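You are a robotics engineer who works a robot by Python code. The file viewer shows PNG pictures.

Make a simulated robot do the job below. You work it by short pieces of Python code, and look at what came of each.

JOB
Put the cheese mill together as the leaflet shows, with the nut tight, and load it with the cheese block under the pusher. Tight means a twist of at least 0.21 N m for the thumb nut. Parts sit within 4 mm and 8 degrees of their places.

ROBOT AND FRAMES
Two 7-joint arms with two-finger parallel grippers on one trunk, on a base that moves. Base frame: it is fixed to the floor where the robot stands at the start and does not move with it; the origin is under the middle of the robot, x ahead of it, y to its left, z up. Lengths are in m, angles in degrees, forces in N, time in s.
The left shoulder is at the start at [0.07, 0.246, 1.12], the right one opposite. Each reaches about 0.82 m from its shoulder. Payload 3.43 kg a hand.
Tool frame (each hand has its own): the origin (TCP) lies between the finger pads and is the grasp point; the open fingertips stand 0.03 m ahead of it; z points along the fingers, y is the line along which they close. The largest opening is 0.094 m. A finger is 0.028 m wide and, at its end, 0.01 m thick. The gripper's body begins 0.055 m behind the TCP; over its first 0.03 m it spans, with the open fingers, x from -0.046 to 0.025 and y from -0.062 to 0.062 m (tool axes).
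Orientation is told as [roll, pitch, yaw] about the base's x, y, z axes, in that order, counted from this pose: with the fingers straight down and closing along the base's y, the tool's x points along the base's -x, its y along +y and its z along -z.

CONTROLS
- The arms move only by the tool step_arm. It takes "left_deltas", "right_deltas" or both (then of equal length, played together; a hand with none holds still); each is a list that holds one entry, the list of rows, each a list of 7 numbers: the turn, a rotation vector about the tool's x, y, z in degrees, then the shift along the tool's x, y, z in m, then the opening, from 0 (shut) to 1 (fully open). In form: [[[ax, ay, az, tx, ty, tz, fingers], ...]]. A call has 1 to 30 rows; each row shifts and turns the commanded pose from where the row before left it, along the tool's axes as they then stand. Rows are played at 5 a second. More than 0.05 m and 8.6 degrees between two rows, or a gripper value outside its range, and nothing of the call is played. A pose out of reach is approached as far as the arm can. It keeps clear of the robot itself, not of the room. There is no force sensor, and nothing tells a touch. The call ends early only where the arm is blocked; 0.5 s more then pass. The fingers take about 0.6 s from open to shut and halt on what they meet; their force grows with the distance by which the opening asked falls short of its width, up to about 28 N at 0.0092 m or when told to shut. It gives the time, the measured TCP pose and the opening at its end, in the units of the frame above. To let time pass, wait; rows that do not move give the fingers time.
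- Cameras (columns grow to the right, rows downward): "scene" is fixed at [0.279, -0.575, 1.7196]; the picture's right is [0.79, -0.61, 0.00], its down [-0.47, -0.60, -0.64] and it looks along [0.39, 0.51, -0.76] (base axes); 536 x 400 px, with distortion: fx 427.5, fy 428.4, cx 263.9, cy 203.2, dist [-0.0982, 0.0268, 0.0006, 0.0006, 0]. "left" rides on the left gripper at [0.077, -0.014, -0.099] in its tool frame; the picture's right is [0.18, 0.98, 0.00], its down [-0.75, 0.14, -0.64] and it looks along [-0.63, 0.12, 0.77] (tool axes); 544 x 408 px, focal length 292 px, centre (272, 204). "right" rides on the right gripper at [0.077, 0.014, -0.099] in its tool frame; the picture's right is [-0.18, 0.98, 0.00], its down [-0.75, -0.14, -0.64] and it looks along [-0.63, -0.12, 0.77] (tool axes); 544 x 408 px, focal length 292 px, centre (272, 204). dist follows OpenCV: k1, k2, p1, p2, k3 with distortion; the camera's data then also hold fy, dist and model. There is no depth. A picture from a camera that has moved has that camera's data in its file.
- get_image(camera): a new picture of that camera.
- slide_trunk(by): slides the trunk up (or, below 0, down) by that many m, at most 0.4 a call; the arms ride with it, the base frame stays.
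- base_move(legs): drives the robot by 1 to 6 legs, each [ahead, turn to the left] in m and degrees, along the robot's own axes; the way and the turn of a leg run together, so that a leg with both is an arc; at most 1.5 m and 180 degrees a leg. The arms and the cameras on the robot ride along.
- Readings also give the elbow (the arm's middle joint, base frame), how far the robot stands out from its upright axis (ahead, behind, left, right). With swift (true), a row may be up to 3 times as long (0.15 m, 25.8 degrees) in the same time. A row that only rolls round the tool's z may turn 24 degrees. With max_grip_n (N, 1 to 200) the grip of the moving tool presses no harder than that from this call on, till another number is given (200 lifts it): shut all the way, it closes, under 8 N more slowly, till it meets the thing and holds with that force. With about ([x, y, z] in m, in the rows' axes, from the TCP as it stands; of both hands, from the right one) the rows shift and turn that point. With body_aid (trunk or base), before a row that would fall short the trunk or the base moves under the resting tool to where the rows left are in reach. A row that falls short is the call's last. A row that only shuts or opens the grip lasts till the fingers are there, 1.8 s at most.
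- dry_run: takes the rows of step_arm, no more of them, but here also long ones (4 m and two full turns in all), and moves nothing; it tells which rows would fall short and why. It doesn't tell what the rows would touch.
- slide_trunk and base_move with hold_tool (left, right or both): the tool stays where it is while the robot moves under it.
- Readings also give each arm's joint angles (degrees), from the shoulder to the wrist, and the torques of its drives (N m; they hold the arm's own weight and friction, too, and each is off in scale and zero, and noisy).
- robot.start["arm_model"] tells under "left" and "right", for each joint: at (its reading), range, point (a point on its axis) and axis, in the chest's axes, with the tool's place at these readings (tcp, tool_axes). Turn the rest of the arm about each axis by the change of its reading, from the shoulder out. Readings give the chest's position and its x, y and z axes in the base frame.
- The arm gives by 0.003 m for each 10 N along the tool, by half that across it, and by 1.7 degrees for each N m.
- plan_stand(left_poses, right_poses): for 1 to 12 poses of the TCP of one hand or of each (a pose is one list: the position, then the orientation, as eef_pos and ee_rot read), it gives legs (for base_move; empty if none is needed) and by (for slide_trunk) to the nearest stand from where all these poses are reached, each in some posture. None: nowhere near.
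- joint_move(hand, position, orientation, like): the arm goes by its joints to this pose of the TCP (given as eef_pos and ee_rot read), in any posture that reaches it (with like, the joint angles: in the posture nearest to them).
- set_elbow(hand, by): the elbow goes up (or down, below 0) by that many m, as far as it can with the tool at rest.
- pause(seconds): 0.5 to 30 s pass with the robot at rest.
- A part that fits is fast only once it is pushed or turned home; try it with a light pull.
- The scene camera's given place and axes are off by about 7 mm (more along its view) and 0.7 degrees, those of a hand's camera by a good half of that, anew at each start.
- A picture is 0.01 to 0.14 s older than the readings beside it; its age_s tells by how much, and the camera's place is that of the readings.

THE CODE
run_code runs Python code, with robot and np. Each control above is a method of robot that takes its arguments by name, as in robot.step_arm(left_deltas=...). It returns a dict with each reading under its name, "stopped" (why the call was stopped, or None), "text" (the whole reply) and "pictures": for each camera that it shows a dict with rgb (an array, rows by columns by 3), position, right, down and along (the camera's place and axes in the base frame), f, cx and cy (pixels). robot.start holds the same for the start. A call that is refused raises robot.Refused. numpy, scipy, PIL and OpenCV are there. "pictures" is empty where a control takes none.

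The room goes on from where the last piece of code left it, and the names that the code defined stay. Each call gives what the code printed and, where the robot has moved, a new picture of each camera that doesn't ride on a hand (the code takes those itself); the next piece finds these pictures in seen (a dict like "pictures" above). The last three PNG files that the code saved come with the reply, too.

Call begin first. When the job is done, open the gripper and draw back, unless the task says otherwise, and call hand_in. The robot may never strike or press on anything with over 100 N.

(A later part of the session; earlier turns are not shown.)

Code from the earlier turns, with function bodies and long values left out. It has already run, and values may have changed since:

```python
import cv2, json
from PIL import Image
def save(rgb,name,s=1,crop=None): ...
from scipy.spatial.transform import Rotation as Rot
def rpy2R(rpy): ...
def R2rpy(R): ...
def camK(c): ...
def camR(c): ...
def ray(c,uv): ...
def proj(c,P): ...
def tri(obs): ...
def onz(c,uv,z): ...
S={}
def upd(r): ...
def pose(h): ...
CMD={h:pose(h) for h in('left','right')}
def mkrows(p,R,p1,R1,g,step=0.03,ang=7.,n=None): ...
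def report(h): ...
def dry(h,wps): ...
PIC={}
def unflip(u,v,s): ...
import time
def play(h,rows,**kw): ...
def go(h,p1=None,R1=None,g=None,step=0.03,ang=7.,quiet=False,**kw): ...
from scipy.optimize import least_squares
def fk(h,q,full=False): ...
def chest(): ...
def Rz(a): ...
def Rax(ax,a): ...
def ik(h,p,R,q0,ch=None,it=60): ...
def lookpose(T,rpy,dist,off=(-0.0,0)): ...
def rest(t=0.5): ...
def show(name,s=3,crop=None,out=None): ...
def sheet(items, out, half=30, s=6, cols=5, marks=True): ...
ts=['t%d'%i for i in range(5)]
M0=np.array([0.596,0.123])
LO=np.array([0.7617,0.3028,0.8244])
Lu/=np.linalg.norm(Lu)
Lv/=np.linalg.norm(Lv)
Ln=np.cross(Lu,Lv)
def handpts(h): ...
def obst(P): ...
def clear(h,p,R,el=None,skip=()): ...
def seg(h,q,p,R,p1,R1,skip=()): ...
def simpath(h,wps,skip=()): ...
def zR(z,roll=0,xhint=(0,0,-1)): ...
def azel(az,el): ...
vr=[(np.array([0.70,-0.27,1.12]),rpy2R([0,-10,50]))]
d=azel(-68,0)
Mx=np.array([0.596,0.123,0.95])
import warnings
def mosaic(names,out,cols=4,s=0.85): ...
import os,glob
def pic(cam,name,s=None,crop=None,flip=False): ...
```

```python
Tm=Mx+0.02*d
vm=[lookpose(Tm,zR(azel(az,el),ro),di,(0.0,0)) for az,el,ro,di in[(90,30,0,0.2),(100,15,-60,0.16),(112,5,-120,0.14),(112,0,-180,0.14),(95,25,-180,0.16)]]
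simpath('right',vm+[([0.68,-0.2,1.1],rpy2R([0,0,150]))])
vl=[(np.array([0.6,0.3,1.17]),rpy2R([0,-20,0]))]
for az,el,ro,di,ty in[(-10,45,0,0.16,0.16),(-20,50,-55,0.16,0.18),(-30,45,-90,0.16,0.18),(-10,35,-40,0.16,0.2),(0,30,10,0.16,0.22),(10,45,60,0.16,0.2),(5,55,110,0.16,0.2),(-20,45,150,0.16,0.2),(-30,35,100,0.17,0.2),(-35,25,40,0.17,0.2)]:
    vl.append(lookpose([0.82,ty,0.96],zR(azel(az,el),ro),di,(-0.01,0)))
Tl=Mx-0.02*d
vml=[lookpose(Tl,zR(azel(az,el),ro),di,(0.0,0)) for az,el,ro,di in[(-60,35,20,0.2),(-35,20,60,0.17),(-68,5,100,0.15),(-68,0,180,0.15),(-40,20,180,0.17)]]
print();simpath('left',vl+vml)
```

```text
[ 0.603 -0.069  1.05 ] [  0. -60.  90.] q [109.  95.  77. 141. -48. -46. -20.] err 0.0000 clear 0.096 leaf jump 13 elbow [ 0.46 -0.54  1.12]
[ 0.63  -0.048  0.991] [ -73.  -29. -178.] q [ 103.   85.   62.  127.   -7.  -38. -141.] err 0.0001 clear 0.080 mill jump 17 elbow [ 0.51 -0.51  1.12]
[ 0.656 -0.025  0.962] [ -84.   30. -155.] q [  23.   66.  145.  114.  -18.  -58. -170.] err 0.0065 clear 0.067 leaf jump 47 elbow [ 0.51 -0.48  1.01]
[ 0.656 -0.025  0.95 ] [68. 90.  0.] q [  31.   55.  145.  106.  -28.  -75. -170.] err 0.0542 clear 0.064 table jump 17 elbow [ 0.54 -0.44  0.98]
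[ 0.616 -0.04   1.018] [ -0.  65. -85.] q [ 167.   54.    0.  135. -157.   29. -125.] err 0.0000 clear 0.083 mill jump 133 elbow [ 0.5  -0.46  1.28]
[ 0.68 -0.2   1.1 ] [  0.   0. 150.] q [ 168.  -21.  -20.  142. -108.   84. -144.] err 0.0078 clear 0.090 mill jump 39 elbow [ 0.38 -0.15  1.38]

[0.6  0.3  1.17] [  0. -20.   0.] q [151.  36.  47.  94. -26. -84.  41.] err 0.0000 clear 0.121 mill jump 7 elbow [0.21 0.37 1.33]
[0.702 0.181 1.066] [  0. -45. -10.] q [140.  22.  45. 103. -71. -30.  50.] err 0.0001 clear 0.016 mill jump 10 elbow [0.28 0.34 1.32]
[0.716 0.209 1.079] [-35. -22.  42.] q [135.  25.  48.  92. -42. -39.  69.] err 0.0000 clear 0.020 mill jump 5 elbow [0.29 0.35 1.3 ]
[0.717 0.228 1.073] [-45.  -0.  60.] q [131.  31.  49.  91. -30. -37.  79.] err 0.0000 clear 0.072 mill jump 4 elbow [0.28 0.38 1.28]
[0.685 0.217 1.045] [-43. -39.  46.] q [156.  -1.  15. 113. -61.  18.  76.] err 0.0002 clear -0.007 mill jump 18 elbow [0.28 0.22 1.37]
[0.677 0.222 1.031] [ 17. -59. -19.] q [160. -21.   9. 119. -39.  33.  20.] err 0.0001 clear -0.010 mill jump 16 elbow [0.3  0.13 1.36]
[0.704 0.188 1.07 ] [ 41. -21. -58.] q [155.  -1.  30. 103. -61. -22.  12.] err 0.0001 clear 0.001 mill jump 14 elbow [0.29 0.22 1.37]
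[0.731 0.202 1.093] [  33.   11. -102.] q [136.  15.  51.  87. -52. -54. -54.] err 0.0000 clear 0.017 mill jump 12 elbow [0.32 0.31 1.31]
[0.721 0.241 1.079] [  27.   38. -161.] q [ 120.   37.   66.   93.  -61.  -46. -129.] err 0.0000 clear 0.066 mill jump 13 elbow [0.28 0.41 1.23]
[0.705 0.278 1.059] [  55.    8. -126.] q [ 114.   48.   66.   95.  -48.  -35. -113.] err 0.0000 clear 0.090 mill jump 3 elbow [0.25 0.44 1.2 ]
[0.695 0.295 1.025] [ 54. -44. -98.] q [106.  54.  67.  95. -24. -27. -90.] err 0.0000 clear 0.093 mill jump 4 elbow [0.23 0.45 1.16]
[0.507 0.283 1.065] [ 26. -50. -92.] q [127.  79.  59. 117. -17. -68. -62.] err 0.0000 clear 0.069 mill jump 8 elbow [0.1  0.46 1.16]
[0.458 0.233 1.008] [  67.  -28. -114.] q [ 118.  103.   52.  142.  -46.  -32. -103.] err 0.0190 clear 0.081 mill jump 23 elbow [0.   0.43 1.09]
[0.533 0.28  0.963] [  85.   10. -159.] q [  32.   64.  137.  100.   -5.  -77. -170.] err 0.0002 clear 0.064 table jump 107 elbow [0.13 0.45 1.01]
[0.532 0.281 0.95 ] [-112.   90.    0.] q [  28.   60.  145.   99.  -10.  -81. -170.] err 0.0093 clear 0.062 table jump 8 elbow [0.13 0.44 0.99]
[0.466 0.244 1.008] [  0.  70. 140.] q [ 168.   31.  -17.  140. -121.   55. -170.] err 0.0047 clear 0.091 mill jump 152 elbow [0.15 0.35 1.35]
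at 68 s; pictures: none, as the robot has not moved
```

```python
vm=[lookpose(Tm,zR(azel(az,el),ro),di,(0.0,0)) for az,el,ro,di in[(90,30,0,0.2),(100,15,60,0.16),(112,5,120,0.14),(112,0,180,0.14),(90,30,150,0.18),(80,45,80,0.22)]]
simpath('right',vm+[([0.68,-0.2,1.1],rpy2R([0,0,24]))])
vl=[(np.array([0.6,0.3,1.17]),rpy2R([0,-20,0]))]
for az,el,ro,di,ty,tz in[(-10,45,0,0.16,0.2,1.0),(-20,50,-55,0.16,0.22,0.98),(-30,45,-90,0.16,0.18,0.96),(-35,45,-140,0.16,0.2,0.98),(-40,30,-80,0.16,0.2,0.98),(-30,30,-20,0.16,0.22,0.98),(-10,50,60,0.16,0.2,1.0),(0,55,110,0.16,0.2,0.98),(-20,45,150,0.16,0.2,0.96),(-30,35,100,0.17,0.2,0.96),(-35,25,40,0.17,0.2,0.96)]:
    vl.append(lookpose([0.83,ty,tz],zR(azel(az,el),ro),di,(-0.01,0)))
vml=[lookpose(Tl,zR(azel(az,el),ro),di,(0.0,0)) for az,el,ro,di in[(-60,35,0,0.2),(-50,20,-60,0.17),(-68,5,-120,0.15),(-45,25,-150,0.18),(-68,0,-180,0.15)]]
print();simpath('left',vl+vml)
```

```text
[ 0.603 -0.069  1.05 ] [  0. -60.  90.] q [109.  95.  77. 141. -48. -46. -20.] err 0.0000 clear 0.096 leaf jump 13 elbow [ 0.46 -0.54  1.12]
[ 0.63  -0.048  0.991] [ 73. -29.  18.] q [ 98.  85.  67. 127.  -7. -38. -20.] err 0.0000 clear 0.079 mill jump 7 elbow [ 0.51 -0.52  1.12]
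[ 0.656 -0.025  0.962] [84. 30. 19.] q [ 93.  69.  63. 108.  23. -58.  19.] err 0.0000 clear 0.064 table jump 6 elbow [ 0.56 -0.46  1.12]
[ 0.656 -0.025  0.95 ] [68. 90.  0.] q [ 96.  66.  54. 105.  36. -64.  69.] err 0.0001 clear 0.063 tray jump 7 elbow [ 0.58 -0.45  1.12]
[ 0.603 -0.051  1.04 ] [ 41.  49. -41.] q [142.  91.  41. 141. -53. -42. 133.] err 0.0001 clear 0.076 tray jump 24 elbow [ 0.48 -0.53  1.12]
[ 0.576 -0.049  1.106] [45. -7. -3.] q [152.  80.  51. 142. -51. -59. 107.] err 0.0014 clear 0.083 mill jump 4 elbow [ 0.5  -0.51  1.18]
[ 0.68 -0.2   1.1 ] [ 0.  0. 24.] q [ 155.   69.   46.  116.  -22. -122.   82.] err 0.0002 clear 0.109 mill jump 14 elbow [ 0.51 -0.48  1.23]

[0.6  0.3  1.17] [  0. -20.   0.] q [151.  36.  47.  94. -26. -84.  41.] err 0.0000 clear 0.121 mill jump 7 elbow [0.21 0.37 1.33]
[0.712 0.221 1.106] [  0. -45. -10.] q [138.  28.  50.  97. -60. -39.  37.] err 0.0000 clear 0.068 mill jump 9 elbow [0.27 0.36 1.3 ]
[0.726 0.249 1.099] [-35. -22.  42.] q [133.  27.  49.  86. -35. -45.  62.] err 0.0000 clear 0.068 mill jump 4 elbow [0.29 0.36 1.29]
[0.727 0.228 1.073] [-45.  -0.  60.] q [130.  28.  48.  88. -27. -37.  76.] err 0.0000 clear 0.088 mill jump 5 elbow [0.29 0.37 1.28]
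[0.738 0.257 1.099] [-33.  33.  95.] q [132.  25.  43.  78.  -6. -46. 109.] err 0.0000 clear 0.088 mill jump 7 elbow [0.3  0.36 1.29]
[0.717 0.282 1.058] [-60.  -9.  45.] q [109.  46.  68.  86. -22. -40.  38.] err 0.0000 clear 0.092 mill jump 10 elbow [0.26 0.44 1.18]
[0.704 0.289 1.052] [-31. -54.   6.] q [108.  52.  71.  96. -48. -31.   1.] err 0.0000 clear 0.087 mill jump 6 elbow [0.24 0.45 1.18]
[0.726 0.227 1.119] [ 36. -19. -76.] q [122.  31.  71.  88. -61. -61. -20.] err 0.0000 clear 0.071 mill jump 4 elbow [0.3  0.38 1.25]
[0.741 0.209 1.113] [  33.   11. -107.] q [119.  23.  74.  82. -63. -72. -54.] err 0.0000 clear 0.077 mill jump 7 elbow [0.33 0.36 1.25]
[0.731 0.241 1.079] [  27.   38. -161.] q [ 105.   38.   85.   90.  -70.  -58. -124.] err 0.0000 clear 0.088 mill jump 12 elbow [0.3  0.42 1.18]
[0.715 0.278 1.059] [  55.    8. -126.] q [  99.   49.   86.   93.  -60.  -45. -104.] err 0.0000 clear 0.093 mill jump 4 elbow [0.26 0.44 1.15]
[0.705 0.295 1.025] [ 54. -44. -98.] q [ 92.  54.  85.  93. -41. -33. -76.] err 0.0000 clear 0.097 mill jump 4 elbow [0.23 0.45 1.13]
[0.507 0.283 1.065] [  0. -55. -60.] q [108.  80.  79. 117. -21. -70. -38.] err 0.0000 clear 0.063 mill jump 7 elbow [0.1  0.46 1.14]
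[0.486 0.264 1.008] [-67. -28.  29.] q [101.  92.  71. 129. -19. -44.  -3.] err 0.0000 clear 0.080 mill jump 5 elbow [0.04 0.45 1.11]
[0.533 0.28  0.963] [-84.  30.  25.] q [ 91.  69.  65. 100.  23. -72.  26.] err 0.0000 clear 0.065 table jump 6 elbow [0.15 0.47 1.11]
[0.473 0.257 1.026] [-47.  52.  81.] q [110.  97.  68. 136. -36. -44. 108.] err 0.0001 clear 0.082 mill jump 24 elbow [0.02 0.44 1.11]
[0.532 0.281 0.95 ] [-112.   90.    0.] q [ 93.  66.  58.  97.  34. -76.  79.] err 0.0001 clear 0.075 table jump 16 elbow [0.17 0.47 1.11]
at 68 s; pictures: none, as the robot has not moved
```

```python
for i,(p,R) in enumerate(vm[:5]):
    go('right',p,R);rest();pic('right','mr%d'%i)
go('right',[0.68,-0.2,1.1],[0,0,24])
go('left',*vl[0])
for i,(p,R) in enumerate(vl[1:]):
    go('left',p,R,quiet=True);rest();pic('left','cl%d'%i)
for i,(p,R) in enumerate(vml):
    go('left',p,R);rest();pic('left','ml%d'%i)
mosaic(['cl%d'%i for i in range(11)],'mo')
mosaic(['mr%d'%i for i in range(5)],'mo2',3,1.2)
mosaic(['ml%d'%i for i in range(5)],'mo3',3,1.2)
```

```text
right pos [ 0.6029 -0.0698  1.0511] rot [0.3, -60.2, 89.7] gap 0.0941 err mm [-0.6 -1.1  1.1] deg [ 0.2  0.1 -0. ] q [110.4, 95.4, 75.2, 141.6, -47.6, -45.9, -19.7]
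right pos [ 0.6304 -0.0494  0.9922] rot [73.0, -28.8, 18.3] gap 0.0941 err mm [ 0.1 -1.7  0.8] deg [ 0.1  0.1 -0.1] q [101.2, 85.7, 63.6, 127.1, -6.8, -38.4, -20.4]
right pos [ 0.6569 -0.0252  0.9619] rot [84.3, 30.5, 18.9] gap 0.0941 err mm [ 1.2 -0.3 -0.3] deg [-0.1  0.6 -0.3] q [94.8, 69.4, 61.4, 108.1, 23.5, -58.5, 19.4]
right pos [ 0.6564 -0.0271  0.9497] rot [-150.3, 89.8, 141.3] gap 0.0941 err mm [ 0.5 -1.8 -0.3] deg [ 0.1  0.2 -0.4] q [98.7, 65.6, 51.6, 105.7, 37.0, -63.7, 68.9]
right pos [ 0.6026 -0.054   1.0394] rot [40.5, 48.7, -41.0] gap 0.0941 err mm [-0.9 -2.6 -0.6] deg [-0.1  0.3  0.2] q [146.0, 91.8, 38.0, 140.7, -52.7, -43.4, 133.6]
right pos [ 0.6809 -0.2021  1.1007] rot [0.2, 0.2, 24.2] gap 0.0941 err mm [ 0.9 -2.1  0.7] deg [0.1 0.3 0.2] q [152.2, 69.5, 50.8, 114.7, -19.7, -125.6, 84.5]
left pos [0.5994 0.2988 1.1689] rot [0.0, -19.9, -0.1] gap 0.0941 err mm [-0.6 -1.2 -1.1] deg [ 0.   0.1 -0.1] q [145.0, 39.3, 56.3, 93.7, -30.3, -89.9, 46.4]
left pos [0.5071 0.2811 1.0675] rot [0.5, -55.0, -60.4] gap 0.0941 err mm [ 0.5 -2.3  2.8] deg [ 0.1 -0.2  0. ] q [106.5, 80.1, 83.1, 117.1, -20.5, -71.4, -36.2]
left pos [0.4871 0.2649 1.0073] rot [-67.3, -28.2, 28.8] gap 0.0941 err mm [ 1.3  1.  -0.8] deg [ 0.  -0.2 -0.1] q [98.9, 92.1, 72.3, 129.1, -18.6, -43.9, -3.2]
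left pos [0.535  0.2816 0.9629] rot [-84.2, 29.7, 24.7] gap 0.0941 err mm [ 2.5  1.5 -0.2] deg [ 0.1 -0.1 -0.2] q [90.5, 69.3, 67.1, 99.6, 22.9, -72.1, 27.2]
left pos [0.473  0.2566 1.0248] rot [-47.3, 51.7, 80.9] gap 0.0941 err mm [-0.2 -0.3 -1.3] deg [-0.  -0.2 -0.1] q [109.7, 96.8, 67.4, 136.2, -35.9, -43.2, 107.7]
left pos [0.5339 0.2787 0.9482] rot [-93.1, 89.6, 18.6] gap 0.0941 err mm [ 1.6 -1.9 -1.8] deg [ 0.1 -0.4 -0.3] q [87.9, 66.8, 64.6, 97.0, 31.0, -75.6, 80.5]
at 129 s; pictures: scene, mo.png, mo2.png, mo3.png
```

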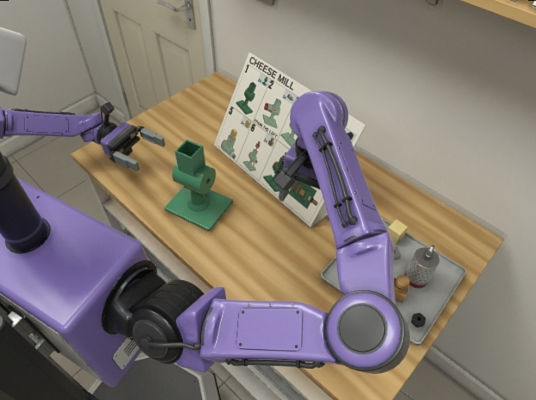

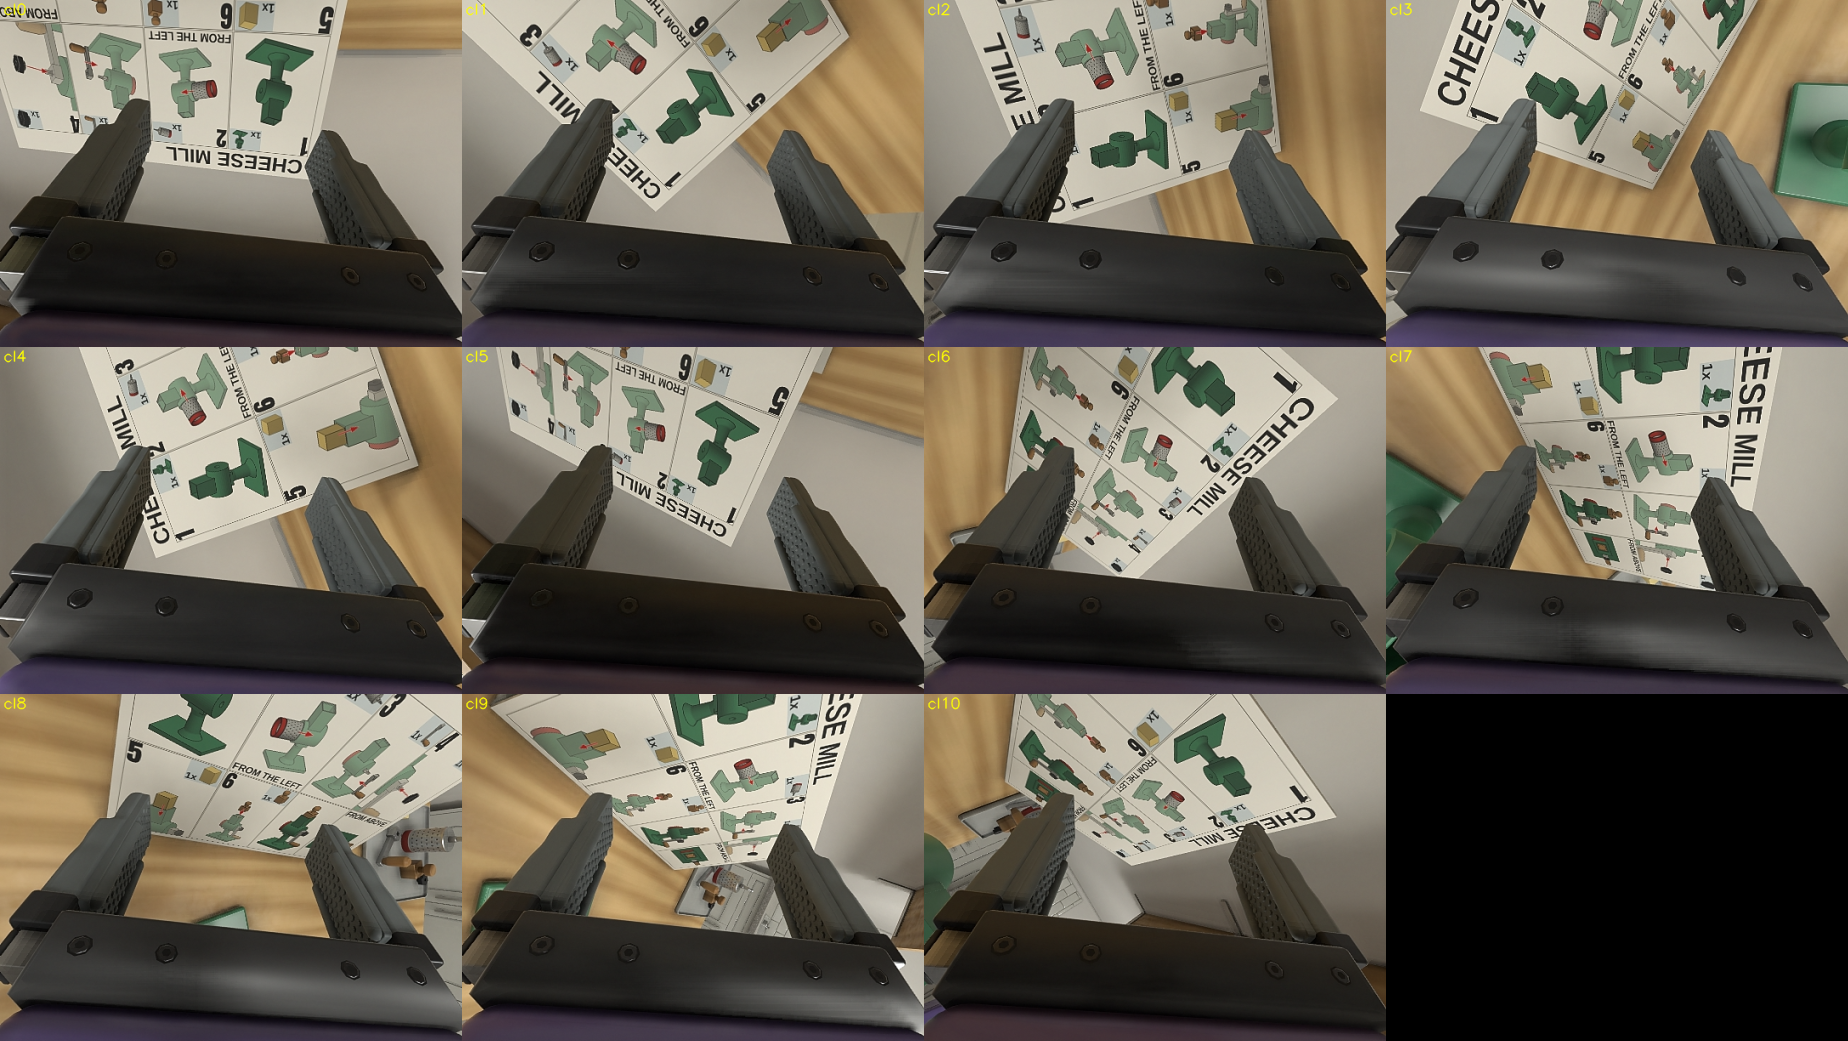

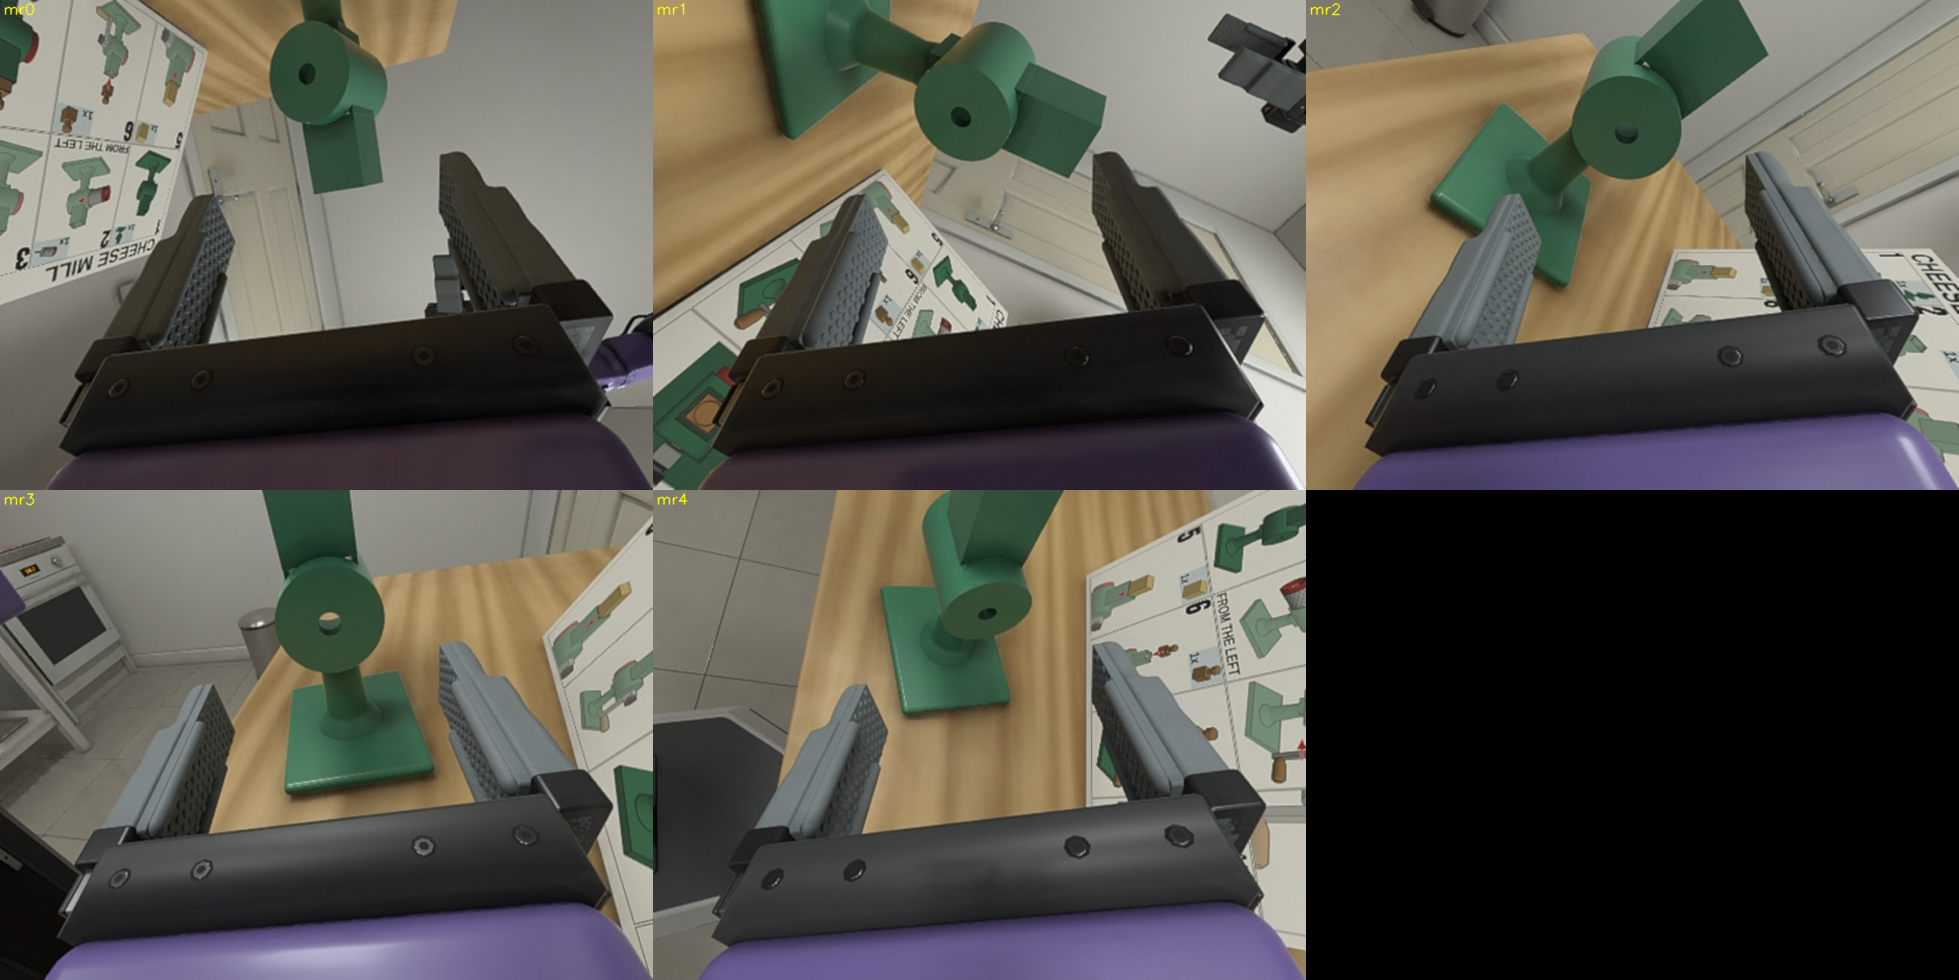

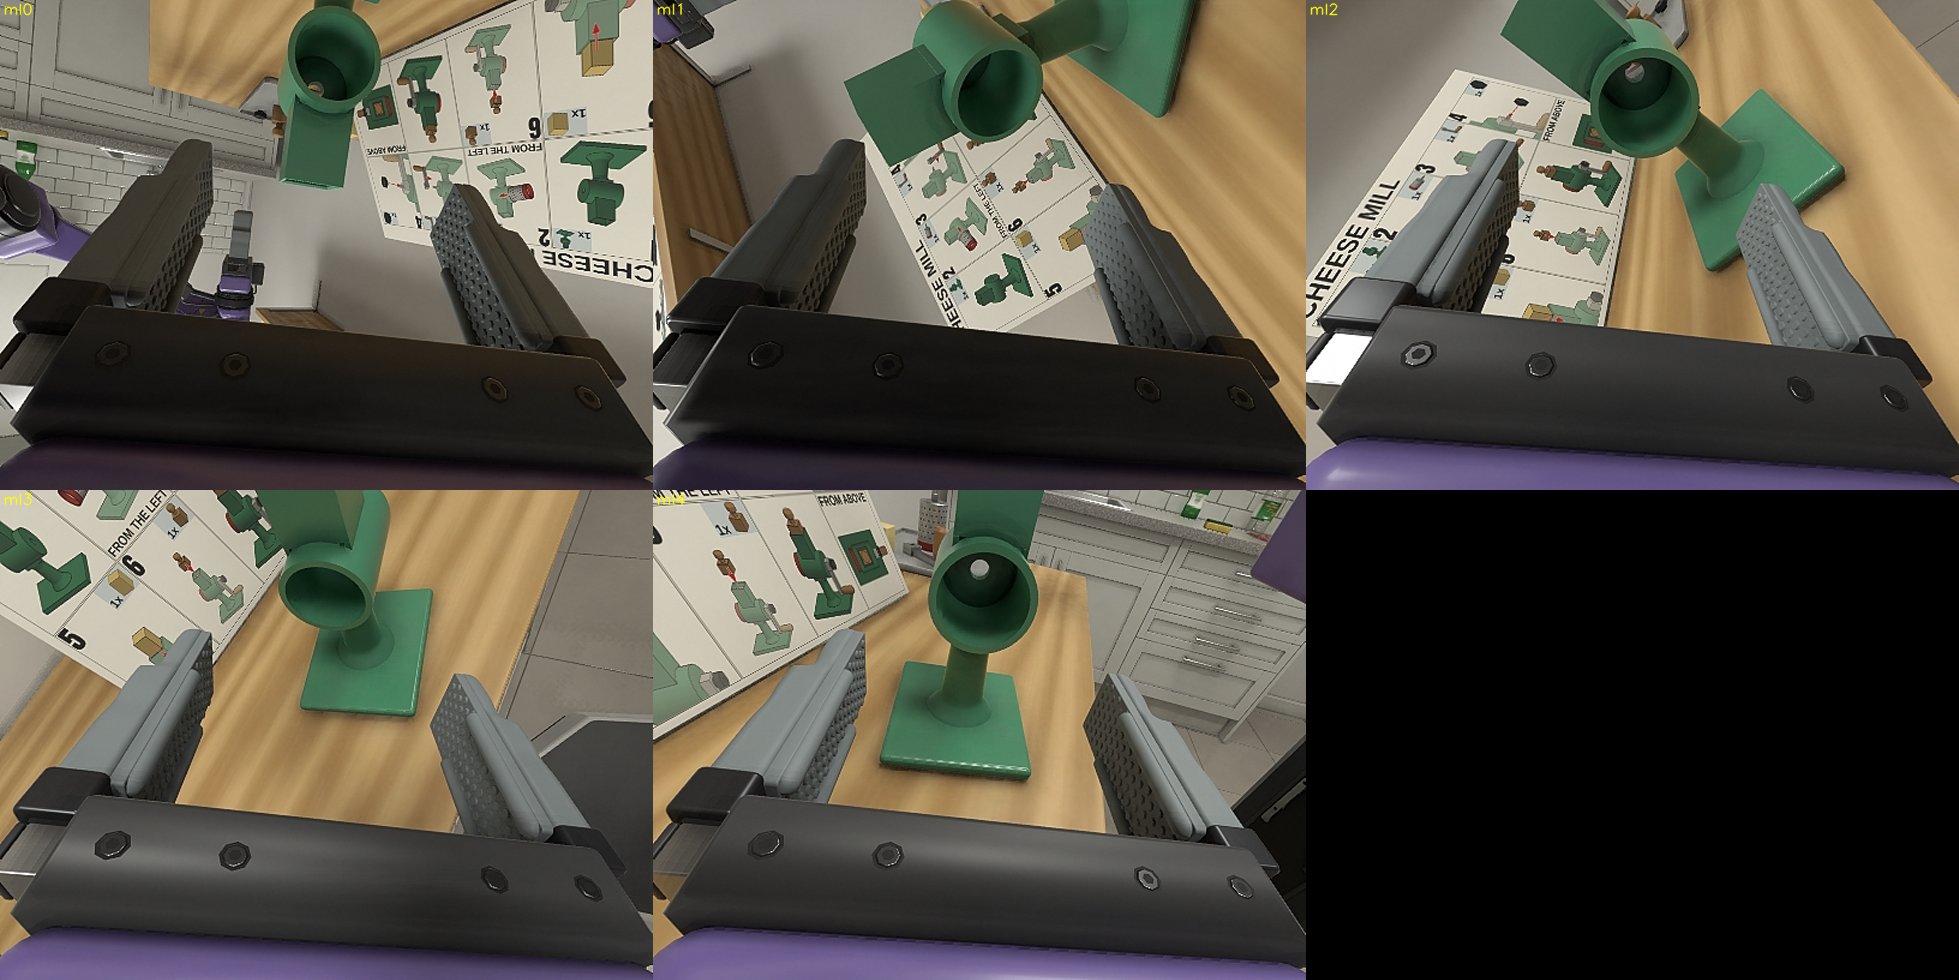

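```python
from scipy.sparse import lil_matrix
def mountof(c):
    p,R=c['tool'];return R.T@(c['position']-p),R.T@camR(c)
for n in('cr0','cr5','mr3','cl0','ml4'):
    t,Rm=mountof(PIC[n]);print(n,t,Rm[:,2],PIC[n]['f'])
NOM={}
for h,pre in(('left','cl'),('right','cr')):
    ms=[mountof(PIC[n]) for n in PIC if n.startswith(pre)]
    NOM[h]=(np.mean([m[0] for m in ms],0),Rot.from_matrix([m[1] for m in ms]).mean().as_matrix())
MASK={}
for h,poly in dict(left=[(0,0),(1088,0),(1088,550),(990,550),(870,380),(790,295),(745,295),(705,385),(760,560),(310,505),(365,350),(365,225),(305,220),(220,285),(70,450),(0,450)],
    right=[(0,0),(1088,0),(1088,455),(960,455),(850,300),(780,245),(722,248),(720,360),(775,510),(365,560),(402,400),(362,315),(315,315),(250,395),(150,555),(0,555)]).items():
    m=np.zeros((408,544),np.uint8);cv2.fillPoly(m,[np.array(poly)//2],255);MASK[h]=cv2.erode(m,np.ones((5,5),np.uint8),borderValue=0)
CAL={h:np.zeros(7) for h in NOM}
def ccam(n,cal=None,dv=None):
    c=PIC[n] if isinstance(n,str) else n;h=c['cam']
    if h=='scene':return c
    x=CAL[h] if cal is None else cal
    if dv is None:dv=c.get('dv',np.zeros(6))
    Rc=camR(c);Rt=Rc@NOM[h][1].T;pt=c['position']-Rt@NOM[h][0]
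    pt=pt+dv[:3]*1e-3;Rt=Rot.from_rotvec(np.radians(dv[3:])).as_matrix()@Rt
    Rc=Rt@NOM[h][1]@Rot.from_rotvec(np.radians(x[3:6])).as_matrix()
    return dict(position=pt+Rt@(NOM[h][0]+x[:3]*1e-3),right=Rc[:,0],down=Rc[:,1],along=Rc[:,2],f=c['f']+x[6],cx=271.5,cy=203.5,R=Rc,tool=(pt,Rt),rgb=c['rgb'])
def fproj(c,P):
    q=(np.atleast_2d(P)-c['position'])@c['R'];return q[:,:2]/q[:,2:]*c['f']+[c['cx'],c['cy']]
PL=np.zeros(3)
def plane(x):
    Rp=Rot.from_rotvec(np.radians(x[1]*Lu+x[2]*Lv)).as_matrix();C=LO+0.21*Lu+0.15*Lv+Ln*x[0]*1e-3
    return C-Rp@(0.21*Lu+0.15*Lv),Rp@Lu,Rp@Lv
def rectify(n):
    c=ccam(n);O,U,V=plane(PL);gx,gy=np.meshgrid(np.arange(425),np.arange(305))
    P=O+gx.reshape(-1,1)*1e-3*U+gy.reshape(-1,1)*1e-3*V
    uv=fproj(c,P).reshape(305,425,2).astype(np.float32)
    g=cv2.cvtColor(np.ascontiguousarray(c['rgb']),cv2.COLOR_RGB2GRAY).astype(np.float32)
    im=cv2.remap(g,uv[...,0],uv[...,1],cv2.INTER_CUBIC);m=cv2.remap(MASK[PIC[n]['cam']],uv[...,0],uv[...,1],cv2.INTER_NEAREST)>0
    m&=((P-c['position'])@c['along']>0.05).reshape(305,425)
    J=np.stack([np.gradient(uv,axis=1),np.gradient(uv,axis=0)],-1);res=np.linalg.svd(J,compute_uv=False)[...,1]
    return cv2.GaussianBlur(im,(0,0),1.2),m,uv,res
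cn=[n for n in PIC if n[:2] in('cl','cr','ml','mr')]
def matches(sr):
    RE={n:rectify(n) for n in cn};hw=12;obs=[];pts=[]
    for y in range(24,285,14):
        for x in range(24,405,14):
            k=hw+3
            vis=[n for n in cn if RE[n][1][y-k:y+k+1,x-k:x+k+1].all() and RE[n][3][y,x]>0.4]
            if len(vis)<4:continue
            ref=max(vis,key=lambda n:RE[n][3][y,x]);T=RE[ref][0][y-hw:y+hw+1,x-hw:x+hw+1]
            gy,gx=np.gradient(T);ev=np.linalg.eigvalsh([[np.mean(gx*gx),np.mean(gx*gy)],[np.mean(gx*gy),np.mean(gy*gy)]])
            if ev[0]<12:continue
            o=[]
            for n in vis:
                W=RE[n][0][y-hw-sr:y+hw+sr+1,x-hw-sr:x+hw+sr+1]
                if W.shape!=(2*(hw+sr)+1,)*2:continue
                m=cv2.matchTemplate(W,T,cv2.TM_CCOEFF_NORMED);j,i=np.unravel_index(m.argmax(),m.shape)
                if m[j,i]<0.9 or min(i,j)==0 or max(i,j)==2*sr:continue
                g=np.array([m[j,i+1]-m[j,i-1],m[j+1,i]-m[j-1,i]])/2;hxy=(m[j+1,i+1]+m[j-1,i-1]-m[j+1,i-1]-m[j-1,i+1])/4
                H=np.array([[m[j,i+1]+m[j,i-1]-2*m[j,i],hxy],[hxy,m[j+1,i]+m[j-1,i]-2*m[j,i]]]);s=-np.linalg.solve(H,g)
                O,U,V=plane(PL);o.append((cn.index(n),len(pts),*fproj(ccam(n),O+(x+i-sr+s[0])*1e-3*U+(y+j-sr+s[1])*1e-3*V)[0]))
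            if len(o)>=4:obs+=o;pts.append((x,y))
    return np.array(obs),np.array(pts,float)
def ba(obs,pts,fixf=False):
    global PL
    nv=len(cn);vi=obs[:,0].astype(int);pi=obs[:,1].astype(int);w=np.ones(len(obs))
    def cams(x):return [ccam(n,x[:7] if PIC[n]['cam']=='left' else x[7:14],x[17+6*i:23+6*i]) for i,n in enumerate(cn)]
    def res(x):
        O,U,V=plane(x[14:17]);cs=cams(x);Nn=np.cross(U,V)
        pos=np.array([c['position'] for c in cs])[vi];Rs=np.array([c['R'] for c in cs])[vi];f=np.array([c['f'] for c in cs])[vi]
        v=np.einsum('nij,nj->ni',Rs,np.c_[(obs[:,2:]-[271.5,203.5])/f[:,None],np.ones(len(obs))])
        t=((O-pos)@Nn)/(v@Nn);P=pos+v*t[:,None];ww=w/t**2
        Pm=np.stack([np.bincount(pi,P[:,k]*ww) for k in range(3)],1)/np.bincount(pi,ww)[:,None]
        q=np.einsum('nji,nj->ni',Rs,Pm[pi]-pos);e=q[:,:2]/q[:,2:]*f[:,None]+[271.5,203.5]-obs[:,2:]
        res.e=e
        pr=np.array([4,4,4,.5,.5,.5,0.01 if fixf else 3])
        return np.r_[(e*np.sqrt(w)[:,None]).ravel()/0.3,x[:7]/pr,x[7:14]/pr,(x[17:].reshape(-1,6)/[.4,.4,.4,.08,.08,.08]).ravel()]
    x=np.r_[CAL['left'],CAL['right'],PL,np.concatenate([PIC[n].get('dv',np.zeros(6)) for n in cn])]
    for k in range(3):
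        s=least_squares(res,x,max_nfev=6,diff_step=None);x=s.x;res(x);en=np.linalg.norm(res.e,axis=1);w=1/(1+(en/0.4)**2)
    sd=np.sqrt(np.diag(np.linalg.inv(s.jac.T@s.jac)))
    CAL['left'],CAL['right'],PL=x[:7],x[7:14],x[14:17]
    for i,n in enumerate(cn):PIC[n]['dv']=x[17+6*i:23+6*i]
    print('n',len(obs),'median px',np.median(en),'\nL',x[:7],'\nR',x[7:14],'\nsd',sd[:17],'\nplane',PL,'dv rms',np.sqrt((x[17:].reshape(-1,6)**2).mean(0)))
t0=time.time()
o,p=matches(11);ba(o,p);print(time.time()-t0)
```

```text
cr0 [ 0.0789  0.0143 -0.1006] [-0.6304 -0.1171  0.7674] 291.6
cr5 [ 0.0766  0.0158 -0.1009] [-0.6316 -0.1197  0.766 ] 291.6
mr3 [ 0.0779  0.0162 -0.0986] [-0.6333 -0.1186  0.7648] 291.6
cl0 [ 0.0783 -0.0143 -0.0988] [-0.6317  0.118   0.7662] 291.6
ml4 [ 0.0768 -0.0175 -0.1008] [-0.6299  0.1209  0.7672] 291.6
Traceback (most recent call last):
  File "code20", line 84, in <module>
    o,p=matches(11);ba(o,p);print(time.time()-t0)
        ~~~~~~~^^^^
  File "code20", line 42, in matches
    RE={n:rectify(n) for n in cn};hw=12;obs=[];pts=[]
          ~~~~~~~^^^
  File "code20", line 32, in rectify
    c=ccam(n);O,U,V=plane(PL);gx,gy=np.meshgrid(np.arange(425),np.arange(305))
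  File "code20", line 17, in ccam
    c=PIC[n] if isinstance(n,str) else n;h=c['cam']
                                           ~^^^^^^^
KeyError: 'cam'
at 129 s; pictures: none, as the robot has not moved
```

```python
for n,c in PIC.items():
    if 'cam' not in c:c['cam']='left' if n.startswith('lf') else 'right'
print(NOM)
t0=time.time()
o,p=matches(11);ba(o,p);print(time.time()-t0)
```

```text
{'left': (array([ 0.0773, -0.0142, -0.0983]), array([[ 0.1841, -0.7538, -0.6308],
       [ 0.9829,  0.1414,  0.1179],
       [ 0.0003, -0.6417,  0.7669]])), 'right': (array([ 0.077 ,  0.0142, -0.0994]), array([[-0.1846, -0.7534, -0.6311],
       [ 0.9828, -0.1415, -0.1185],
       [-0.    , -0.6422,  0.7666]]))}
n 3425 median px 0.08510587949975842 
L [-2.1793 -2.448   5.2007 -0.3237  0.2124  0.3544  0.363 ] 
R [ 5.9883  0.1696  0.3264 -0.1443  0.0765  0.2437 -0.3909] 
sd [0.1832 0.1488 0.3065 0.0272 0.0276 0.0294 0.2013 0.1985 0.1678 0.3307 0.029  0.0302 0.0293 0.2502 0.1299 0.0235 0.0215] 
plane [-2.1189 -0.5273 -0.1131] dv rms [0.5294 0.4818 0.4899 0.0397 0.0472 0.051 ]
21.179049015045166
at 129 s; pictures: none, as the robot has not moved
```

```python
o,p=matches(4);ba(o,p,True)
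cmdp={}
for i,v in enumerate(vr[1:]):cmdp['cr%d'%i]=v
for i,v in enumerate(vl[1:]):cmdp['cl%d'%i]=v
for i,v in enumerate(vm[:5]):cmdp['mr%d'%i]=v
for i,v in enumerate(vml):cmdp['ml%d'%i]=v
A=[]
for n in cn:
    pt,Rt=ccam(n)['tool'];p0,R0_=ccam(n,dv=np.zeros(6))['tool'];pr,Rr=PIC[n]['tool'];pc,Rc=cmdp[n]
    rv=lambda R:np.degrees(Rot.from_matrix(R@Rt.T).as_rotvec())
    A.append(np.r_[(p0-pt)*1e3,(pr-pt)*1e3,(pc-pt)*1e3,rv(R0_),rv(Rr),rv(Rc)])
    print(n,int((o[:,0]==cn.index(n)).sum()),np.round(A[-1][:9],1))
print(np.sqrt((np.array(A)**2).mean(0)))
```

```text
n 3623 median px 0.0622600033324782 
L [-2.3163 -2.405   5.4837 -0.3376  0.2195  0.335   0.0007] 
R [ 6.1813  0.2314 -0.0952 -0.1271  0.0761  0.2227 -0.0003] 
sd [0.1627 0.1458 0.2673 0.0259 0.0273 0.0287 0.01   0.1661 0.156  0.2585 0.0261 0.0286 0.0287 0.01   0.1284 0.0227 0.0205] 
plane [-2.1367 -0.5306 -0.1025] dv rms [0.543  0.498  0.5042 0.0418 0.0463 0.0517]
cr0 96 [ 0.2 -1.2  0.3 -0.1  1.   0.4 -1.2 -0.2  0.3]
cr1 152 [-0.6  0.2 -0.2  0.  -0.3  0.3 -0.4  0.4  0.1]
cr2 124 [ 0.5  1.  -0.5 -0.2  0.  -0.1 -0.9  1.   0.4]
cr3 84 [ 0.4 -0.3 -0.4 -1.   0.  -0.4  0.5  0.5  0.3]
cr4 123 [-0.3 -0.5  0.1 -0.6  0.4  0.4 -1.8  0.8  0.2]
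cr5 150 [ 0.  -0.4  0.3  1.7 -1.5 -0.5 -1.3  0.9  0.8]
cr6 134 [-0.4  0.2  0.4  0.3 -1.  -0.3 -2.8  1.7 -0. ]
cr7 137 [ 0.2 -0.5  0.  -1.4 -0.  -1.3 -1.7  2.  -0.4]
cr8 87 [-0.4  0.8  0.  -0.3  0.3 -0.4 -0.8  2.4  0.9]
cr9 90 [ 0.7 -0.3  0.8 -1.   0.5  0.8 -1.4  1.   1.2]
cr10 86 [-0.1  1.   0.4 -1.   0.7  0.2 -0.8  1.9  1.4]
cr11 167 [ 0.9  0.4 -0.1 -1.2  0.6 -0.8 -0.7  1.   0.8]
mr0 121 [-0.3 -0.7  0.4  0.1  0.1  0.8  0.4  1.3 -0.2]
mr1 11 [-0.1  0.1  0.1  0.2  0.9  0.9  0.1  2.4  0.2]
mr2 2 [ 0.  -0.2 -0.4 -0.4  1.   0.9 -1.7  1.5  1.5]
mr3 18 [ 0.5  0.2  0.4 -1.2 -1.1 -0.2 -1.7  0.8  0.1]
mr4 75 [-0.  -0.1  0.3 -2.2 -1.1 -0.3 -1.2  1.5  0.3]
cl0 152 [-0.8  0.3 -0.3  0.2  0.1 -0.1  0.1 -0.8  0.8]
cl1 89 [-0.5  0.1  1.1 -0.5 -1.1 -0.2 -2.3 -0.3  0.7]
cl2 106 [ 0.8  0.5  0.4 -0.4 -1.5 -1.3 -2.3 -1.2 -2.1]
cl3 102 [ 0.4 -0.2 -0.5 -0.5 -0.9  0.6 -1.2 -0.8 -2. ]
cl4 104 [-1.5  0.  -0.8 -0.7 -0.3  0.3 -1.3 -2.1  0. ]
cl5 148 [ 0.8 -0.4 -0.2 -0.2  0.3  0.3 -1.2 -1.2 -0.1]
cl6 172 [-0.8 -0.2 -0.7  0.9 -1.   0.9 -0.8 -0.2  0. ]
cl7 162 [ 0.2  0.1  0.4 -0.2 -0.3  0.1 -1.6 -0.5 -1. ]
cl8 154 [-0.  -0.8 -1.7 -0.4 -1.2 -0.6 -1.6 -1.7 -0.3]
cl9 125 [-0.  -0.6  0.3 -0.2 -1.3 -0.4 -1.5 -2.5 -1.1]
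cl10 128 [ 0.9  0.2  0.1 -0.9 -1.1 -0.5 -1.6 -0.9  0.2]
ml0 148 [-0.3  0.3 -0.2  0.2 -1.6  1.1 -0.4  0.7 -1.6]
ml1 164 [-0.7  0.4  0.3  0.5 -0.5 -0.7 -0.9 -1.3  0.3]
ml2 71 [ 0.  -0.2  0.1 -0.5 -2.1  0.3 -2.9 -3.7  0.5]
ml3 80 [-0.   0.4 -0.1 -1.4 -1.8  1.1 -1.5 -1.6  2.1]
ml4 61 [ 0.4  0.4 -0.1 -1.4 -3.   0.3 -3.3 -1.   2.2]
[0.543  0.498  0.5042 0.8523 1.0807 0.6319 1.53   1.4812 0.9991 0.0418 0.0463 0.0517 0.0641 0.0908 0.0757 0.1238 0.183  0.1382]
at 129 s; pictures: none, as the robot has not moved
```

```python
from scipy.ndimage import map_coordinates,gaussian_filter
def C(n): return ccam(n)
def edge_search(rgb,uv,nv,sr,pol=0):
    t=np.arange(-sr-1,sr+1.01,0.25);xy=uv[:,None]+t[None,:,None]*nv[:,None]
    im=gaussian_filter(np.sqrt(rgb.astype(float)),(0.5,0.5,0))
    v=np.stack([map_coordinates(im[...,k],[xy[...,1],xy[...,0]],order=3,mode='nearest') for k in range(3)],-1)
    dv=np.gradient(v,0.25,axis=1);g=np.linalg.norm(dv,axis=2)
    if pol:g=g*(np.sign(dv.sum(2))==pol)
    gw=g*np.exp(-0.5*(t/(sr*1.0))**2);loc=np.zeros_like(g,bool);loc[:,1:-1]=(g[:,1:-1]>=g[:,2:])&(g[:,1:-1]>=g[:,:-2]);loc[:,abs(t)>sr]=False
    j=(gw*loc).argmax(1);ok=loc[np.arange(len(j)),j];j=np.clip(j,1,len(t)-2);i=np.arange(len(j))
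    a,b,c=g[i,j-1],g[i,j],g[i,j+1];s=np.clip(0.5*(a-c)/(a-2*b+c-1e-9),-1,1)
    return t[j]+0.25*s,b*ok
def circ(c,ax,r,n=48,a0=0,a1=360,ref=(0,0,1)):
    ax=np.array(ax,float);u=np.array(ref,float);u=u-ax*(u@ax)
    if np.linalg.norm(u)<0.1:u=np.array([1.,0,0])-ax*ax[0]
    u/=np.linalg.norm(u);v=np.cross(ax,u);a=np.radians(np.linspace(a0,a1,n))[:,None]
    return c+r*(np.cos(a)*u+np.sin(a)*v)
def line(a,b,n=10,m=0.1): return np.array(a)+(np.array(b)-a)*np.linspace(m,1-m,n)[:,None]
def silh(cam,c0,c1,r,n=10,m=0.1,r1=None):
    ax=(c1-c0)/np.linalg.norm(c1-c0);e=cam['position']-c0;e-=ax*(e@ax);D=np.linalg.norm(e);e/=D;f=np.cross(ax,e);out=[]
    for s in(-1,1):
        k=r/D;v=k*e+s*np.sqrt(1-k*k)*f;out.append(line(c0+r*v,c1+(r1 or r)*v,n,m))
    return out
def fit(model,x0,srs=(4,2.5,1.5,1.5),prior=None,gmin=0.15,usemask=True,verbose=True):
    # model(x)-> list of (camdict, rgb-mask, Npoints[,pol])
    x=np.array(x0,float)
    for sr in srs:
        T=[]
        for it in model(x):
            c,m,P=it[:3];uv=fproj(c,P);tg=np.gradient(uv,axis=0);tg/=np.linalg.norm(tg,axis=1)[:,None]+1e-12;nv=np.c_[-tg[:,1],tg[:,0]]
            s,g=edge_search(c['rgb'],uv,nv,sr,it[3] if len(it)>3 else 0);ok=(g>gmin)&(uv[:,0]>2)&(uv[:,0]<541)&(uv[:,1]>2)&(uv[:,1]<405)
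            if m is not None:ok&=m[np.clip(uv[:,1].astype(int),0,407),np.clip(uv[:,0].astype(int),0,543)]>0
            T.append((uv+s[:,None]*nv,nv,ok))
        def res(x):
            r=np.concatenate([((fproj(it[0],it[2])-q)*nv).sum(1)[ok] for it,(q,nv,ok) in zip(model(x),T)]);res.r=r
            r=r/0.3;r=np.sign(r)*np.sqrt(2*np.log1p(r*r/2))
            return r if prior is None else np.r_[r,(x-x0)/prior]
        s=least_squares(res,x,max_nfev=25);x=s.x
    res(x);sd=np.sqrt(np.diag(np.linalg.pinv(s.jac.T@s.jac)))
    if verbose:print('x',np.round(x,2),'\nsd',np.round(sd,2),'n',len(res.r),'med %.2f'%np.median(abs(res.r)))
    return x
def overlay(items,out,half=80,s=3,cols=3,ctr=None):
    by={}
    for it in items:by.setdefault(id(it[0]['rgb']),[it[0],[]])[1].append(fproj(it[0],it[2]))
    L=[]
    for k,(c,uv) in by.items():
        uv=np.vstack(uv);PIC['_%d'%len(L)]=c;L.append(('_%d'%len(L),(uv.min(0)+uv.max(0))/2 if ctr is None else fproj(c,ctr)[0],uv))
    sheet(L,out,half,s,cols)
    for n,_,_ in L:del PIC[n]
def px(n,u,v,col,row,s=1.2): return np.array([(u-col*653)/s,(v-row*490)/s])
hr,e=tri([(C('mr0'),px(0,307,73,0,0)),(C('mr1'),px(0,961,116,1,0)),(C('mr2'),px(0,1626,132,2,0)),(C('mr3'),px(0,330,623,0,1)),(C('mr4'),px(0,988,613,1,1))]);print(hr,e)
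hl,e=tri([(C('ml0'),px(0,334,60,0,0)),(C('ml1'),px(0,993,92,1,0)),(C('ml2'),px(0,1645,103,2,0)),(C('ml3'),px(0,326,595,0,1)),(C('ml4'),px(0,983,596,1,1))]);print(hl,e)
print(np.linalg.norm(hr-hl),np.degrees(np.arctan2(*(hr-hl)[[1,0]])))
Z=np.array([0,0,1.])
def millm(x):
    c=x[:3]*1e-3;dd=azel(x[3],0);L,Ro,Ri,Rh=x[4:8]*1e-3;out=[]
    for i in range(5):
        cr,cl=CC['mr%d'%i],CC['ml%d'%i]
        out+=[(cr,MASK['right'],circ(c+dd*L,dd,Ro)),(cr,MASK['right'],circ(c+dd*L,dd,Rh,20)),(cl,MASK['left'],circ(c,dd,Ro)),(cl,MASK['left'],circ(c,dd,Ri))]
    return out
CC={n:C(n) for n in PIC}
xm=fit(millm,[*hl*1e3,-68,np.linalg.norm(hr-hl)*1e3,33,28,7])
overlay(millm(xm),'ov',55,3.5 and 3,5)
```

```text
[0.615  0.0836 0.944 ] [array([-0.3,  0.4]), array([-0.3,  0.8]), array([0.3, 0.2]), array([-0.2,  0.6]), array([-1.1, -0.7])]
[0.5831 0.1551 0.9455] [array([-1. ,  0.7]), array([0.8, 1.4]), array([-1.3,  1. ]), array([ 0.2, -1.9]), array([1.2, 3. ])]
0.07829294546931688 -65.9697502618122
x [585.16 154.01 944.05 -67.3   77.26  34.96  28.72   7.34] 
sd [0.05 0.06 0.03 0.03 0.11 0.02 0.03 0.03] n 770 med 0.44
at 129 s; pictures: ov.png
```

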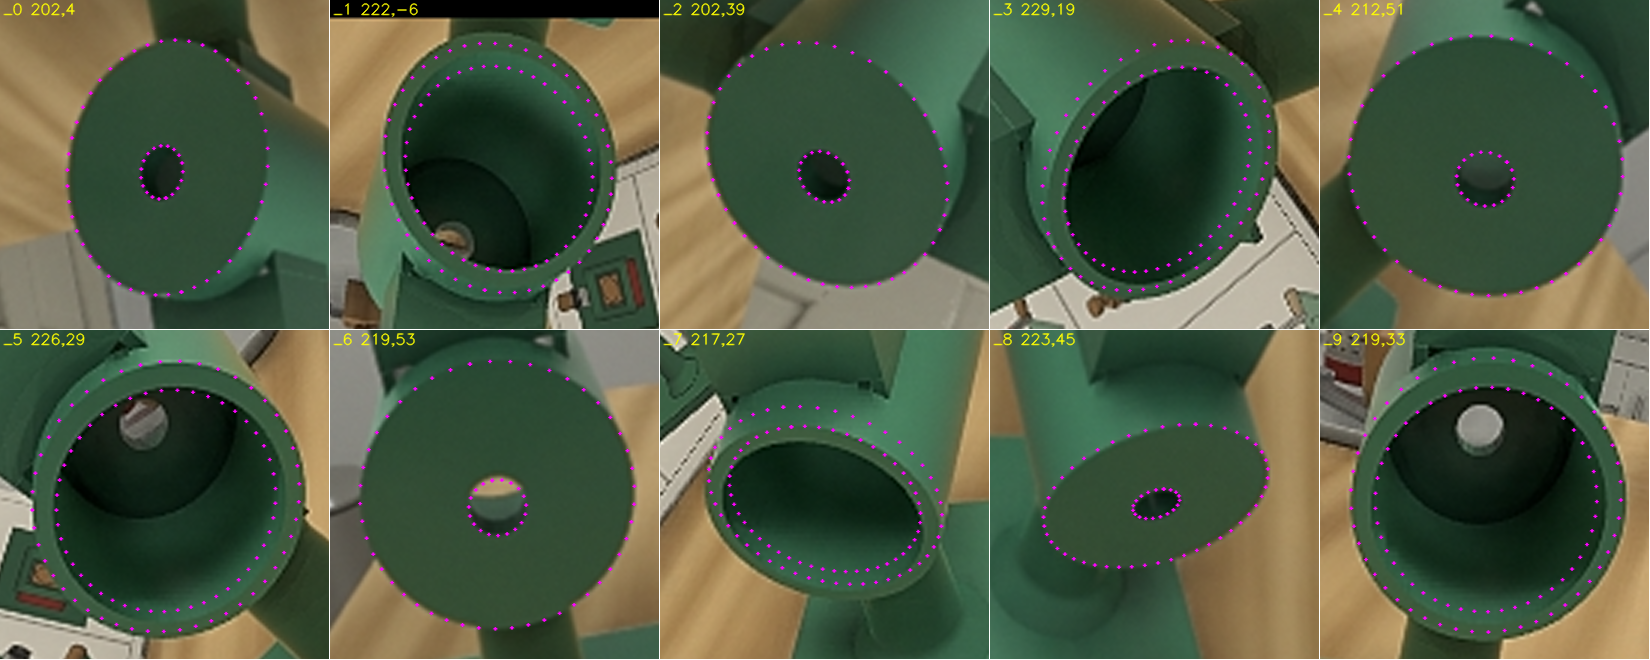

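```python
dd=azel(-67.3,0)
xm=fit(millm,[*(xm[:3]-4.5*dd),-67.3,81.7,35,30,7.3],srs=(2.5,1.5,1.5,1.5))
overlay(millm(xm),'ov',55,3,5)
def drumm(x):
    c=np.array([x[0],x[1],0])*1e-3;zt,r,zr,rr=x[2:6]*1e-3;out=[]
    for n in ts:
        cam=CC[n];m=MASK['right']
        out+=[(cam,m,circ(c+Z*zt,Z,r))]+[(cam,m,P) for P in silh(cam,c+Z*(zr+0.004),c+Z*zt,r)]
        e=cam['position']-c
        out+=[(cam,m,circ(c+Z*zr,Z,r,14,-60,60,e)),(cam,m,circ(c+Z*x[6]*1e-3,Z,rr,14,-60,60,e))]
    return out
P,e=tri([(CC['t0'],(254,143)),(CC['t1'],(287.5,176.5)),(CC['t2'],(258.5,205)),(CC['t3'],(228,141.5)),(CC['t4'],(218,106))]);print(P,e)
xd=fit(drumm,[*P*1e3,26,843,27,828],srs=(4,3,2,1.5))
overlay(drumm(xd),'ov2',65,4,3)
```

```text
x [582.32 158.92 944.24 -66.83  83.19  34.96  29.94   7.33] 
sd [0.04 0.05 0.02 0.03 0.1  0.02 0.02 0.04] n 818 med 0.22
[ 0.895  -0.3884  0.9048] [array([-0.8, -2.1]), array([-0.1,  0.7]), array([0. , 0.8]), array([-0.8,  1.8]), array([1. , 0.5])]
x [ 893.59 -388.7   909.42   27.75  850.47   29.19  836.33] 
sd [0.06 0.03 0.1  0.03 0.2  0.17 0.52] n 429 med 0.43
at 129 s; pictures: ov.png, ov2.png
```

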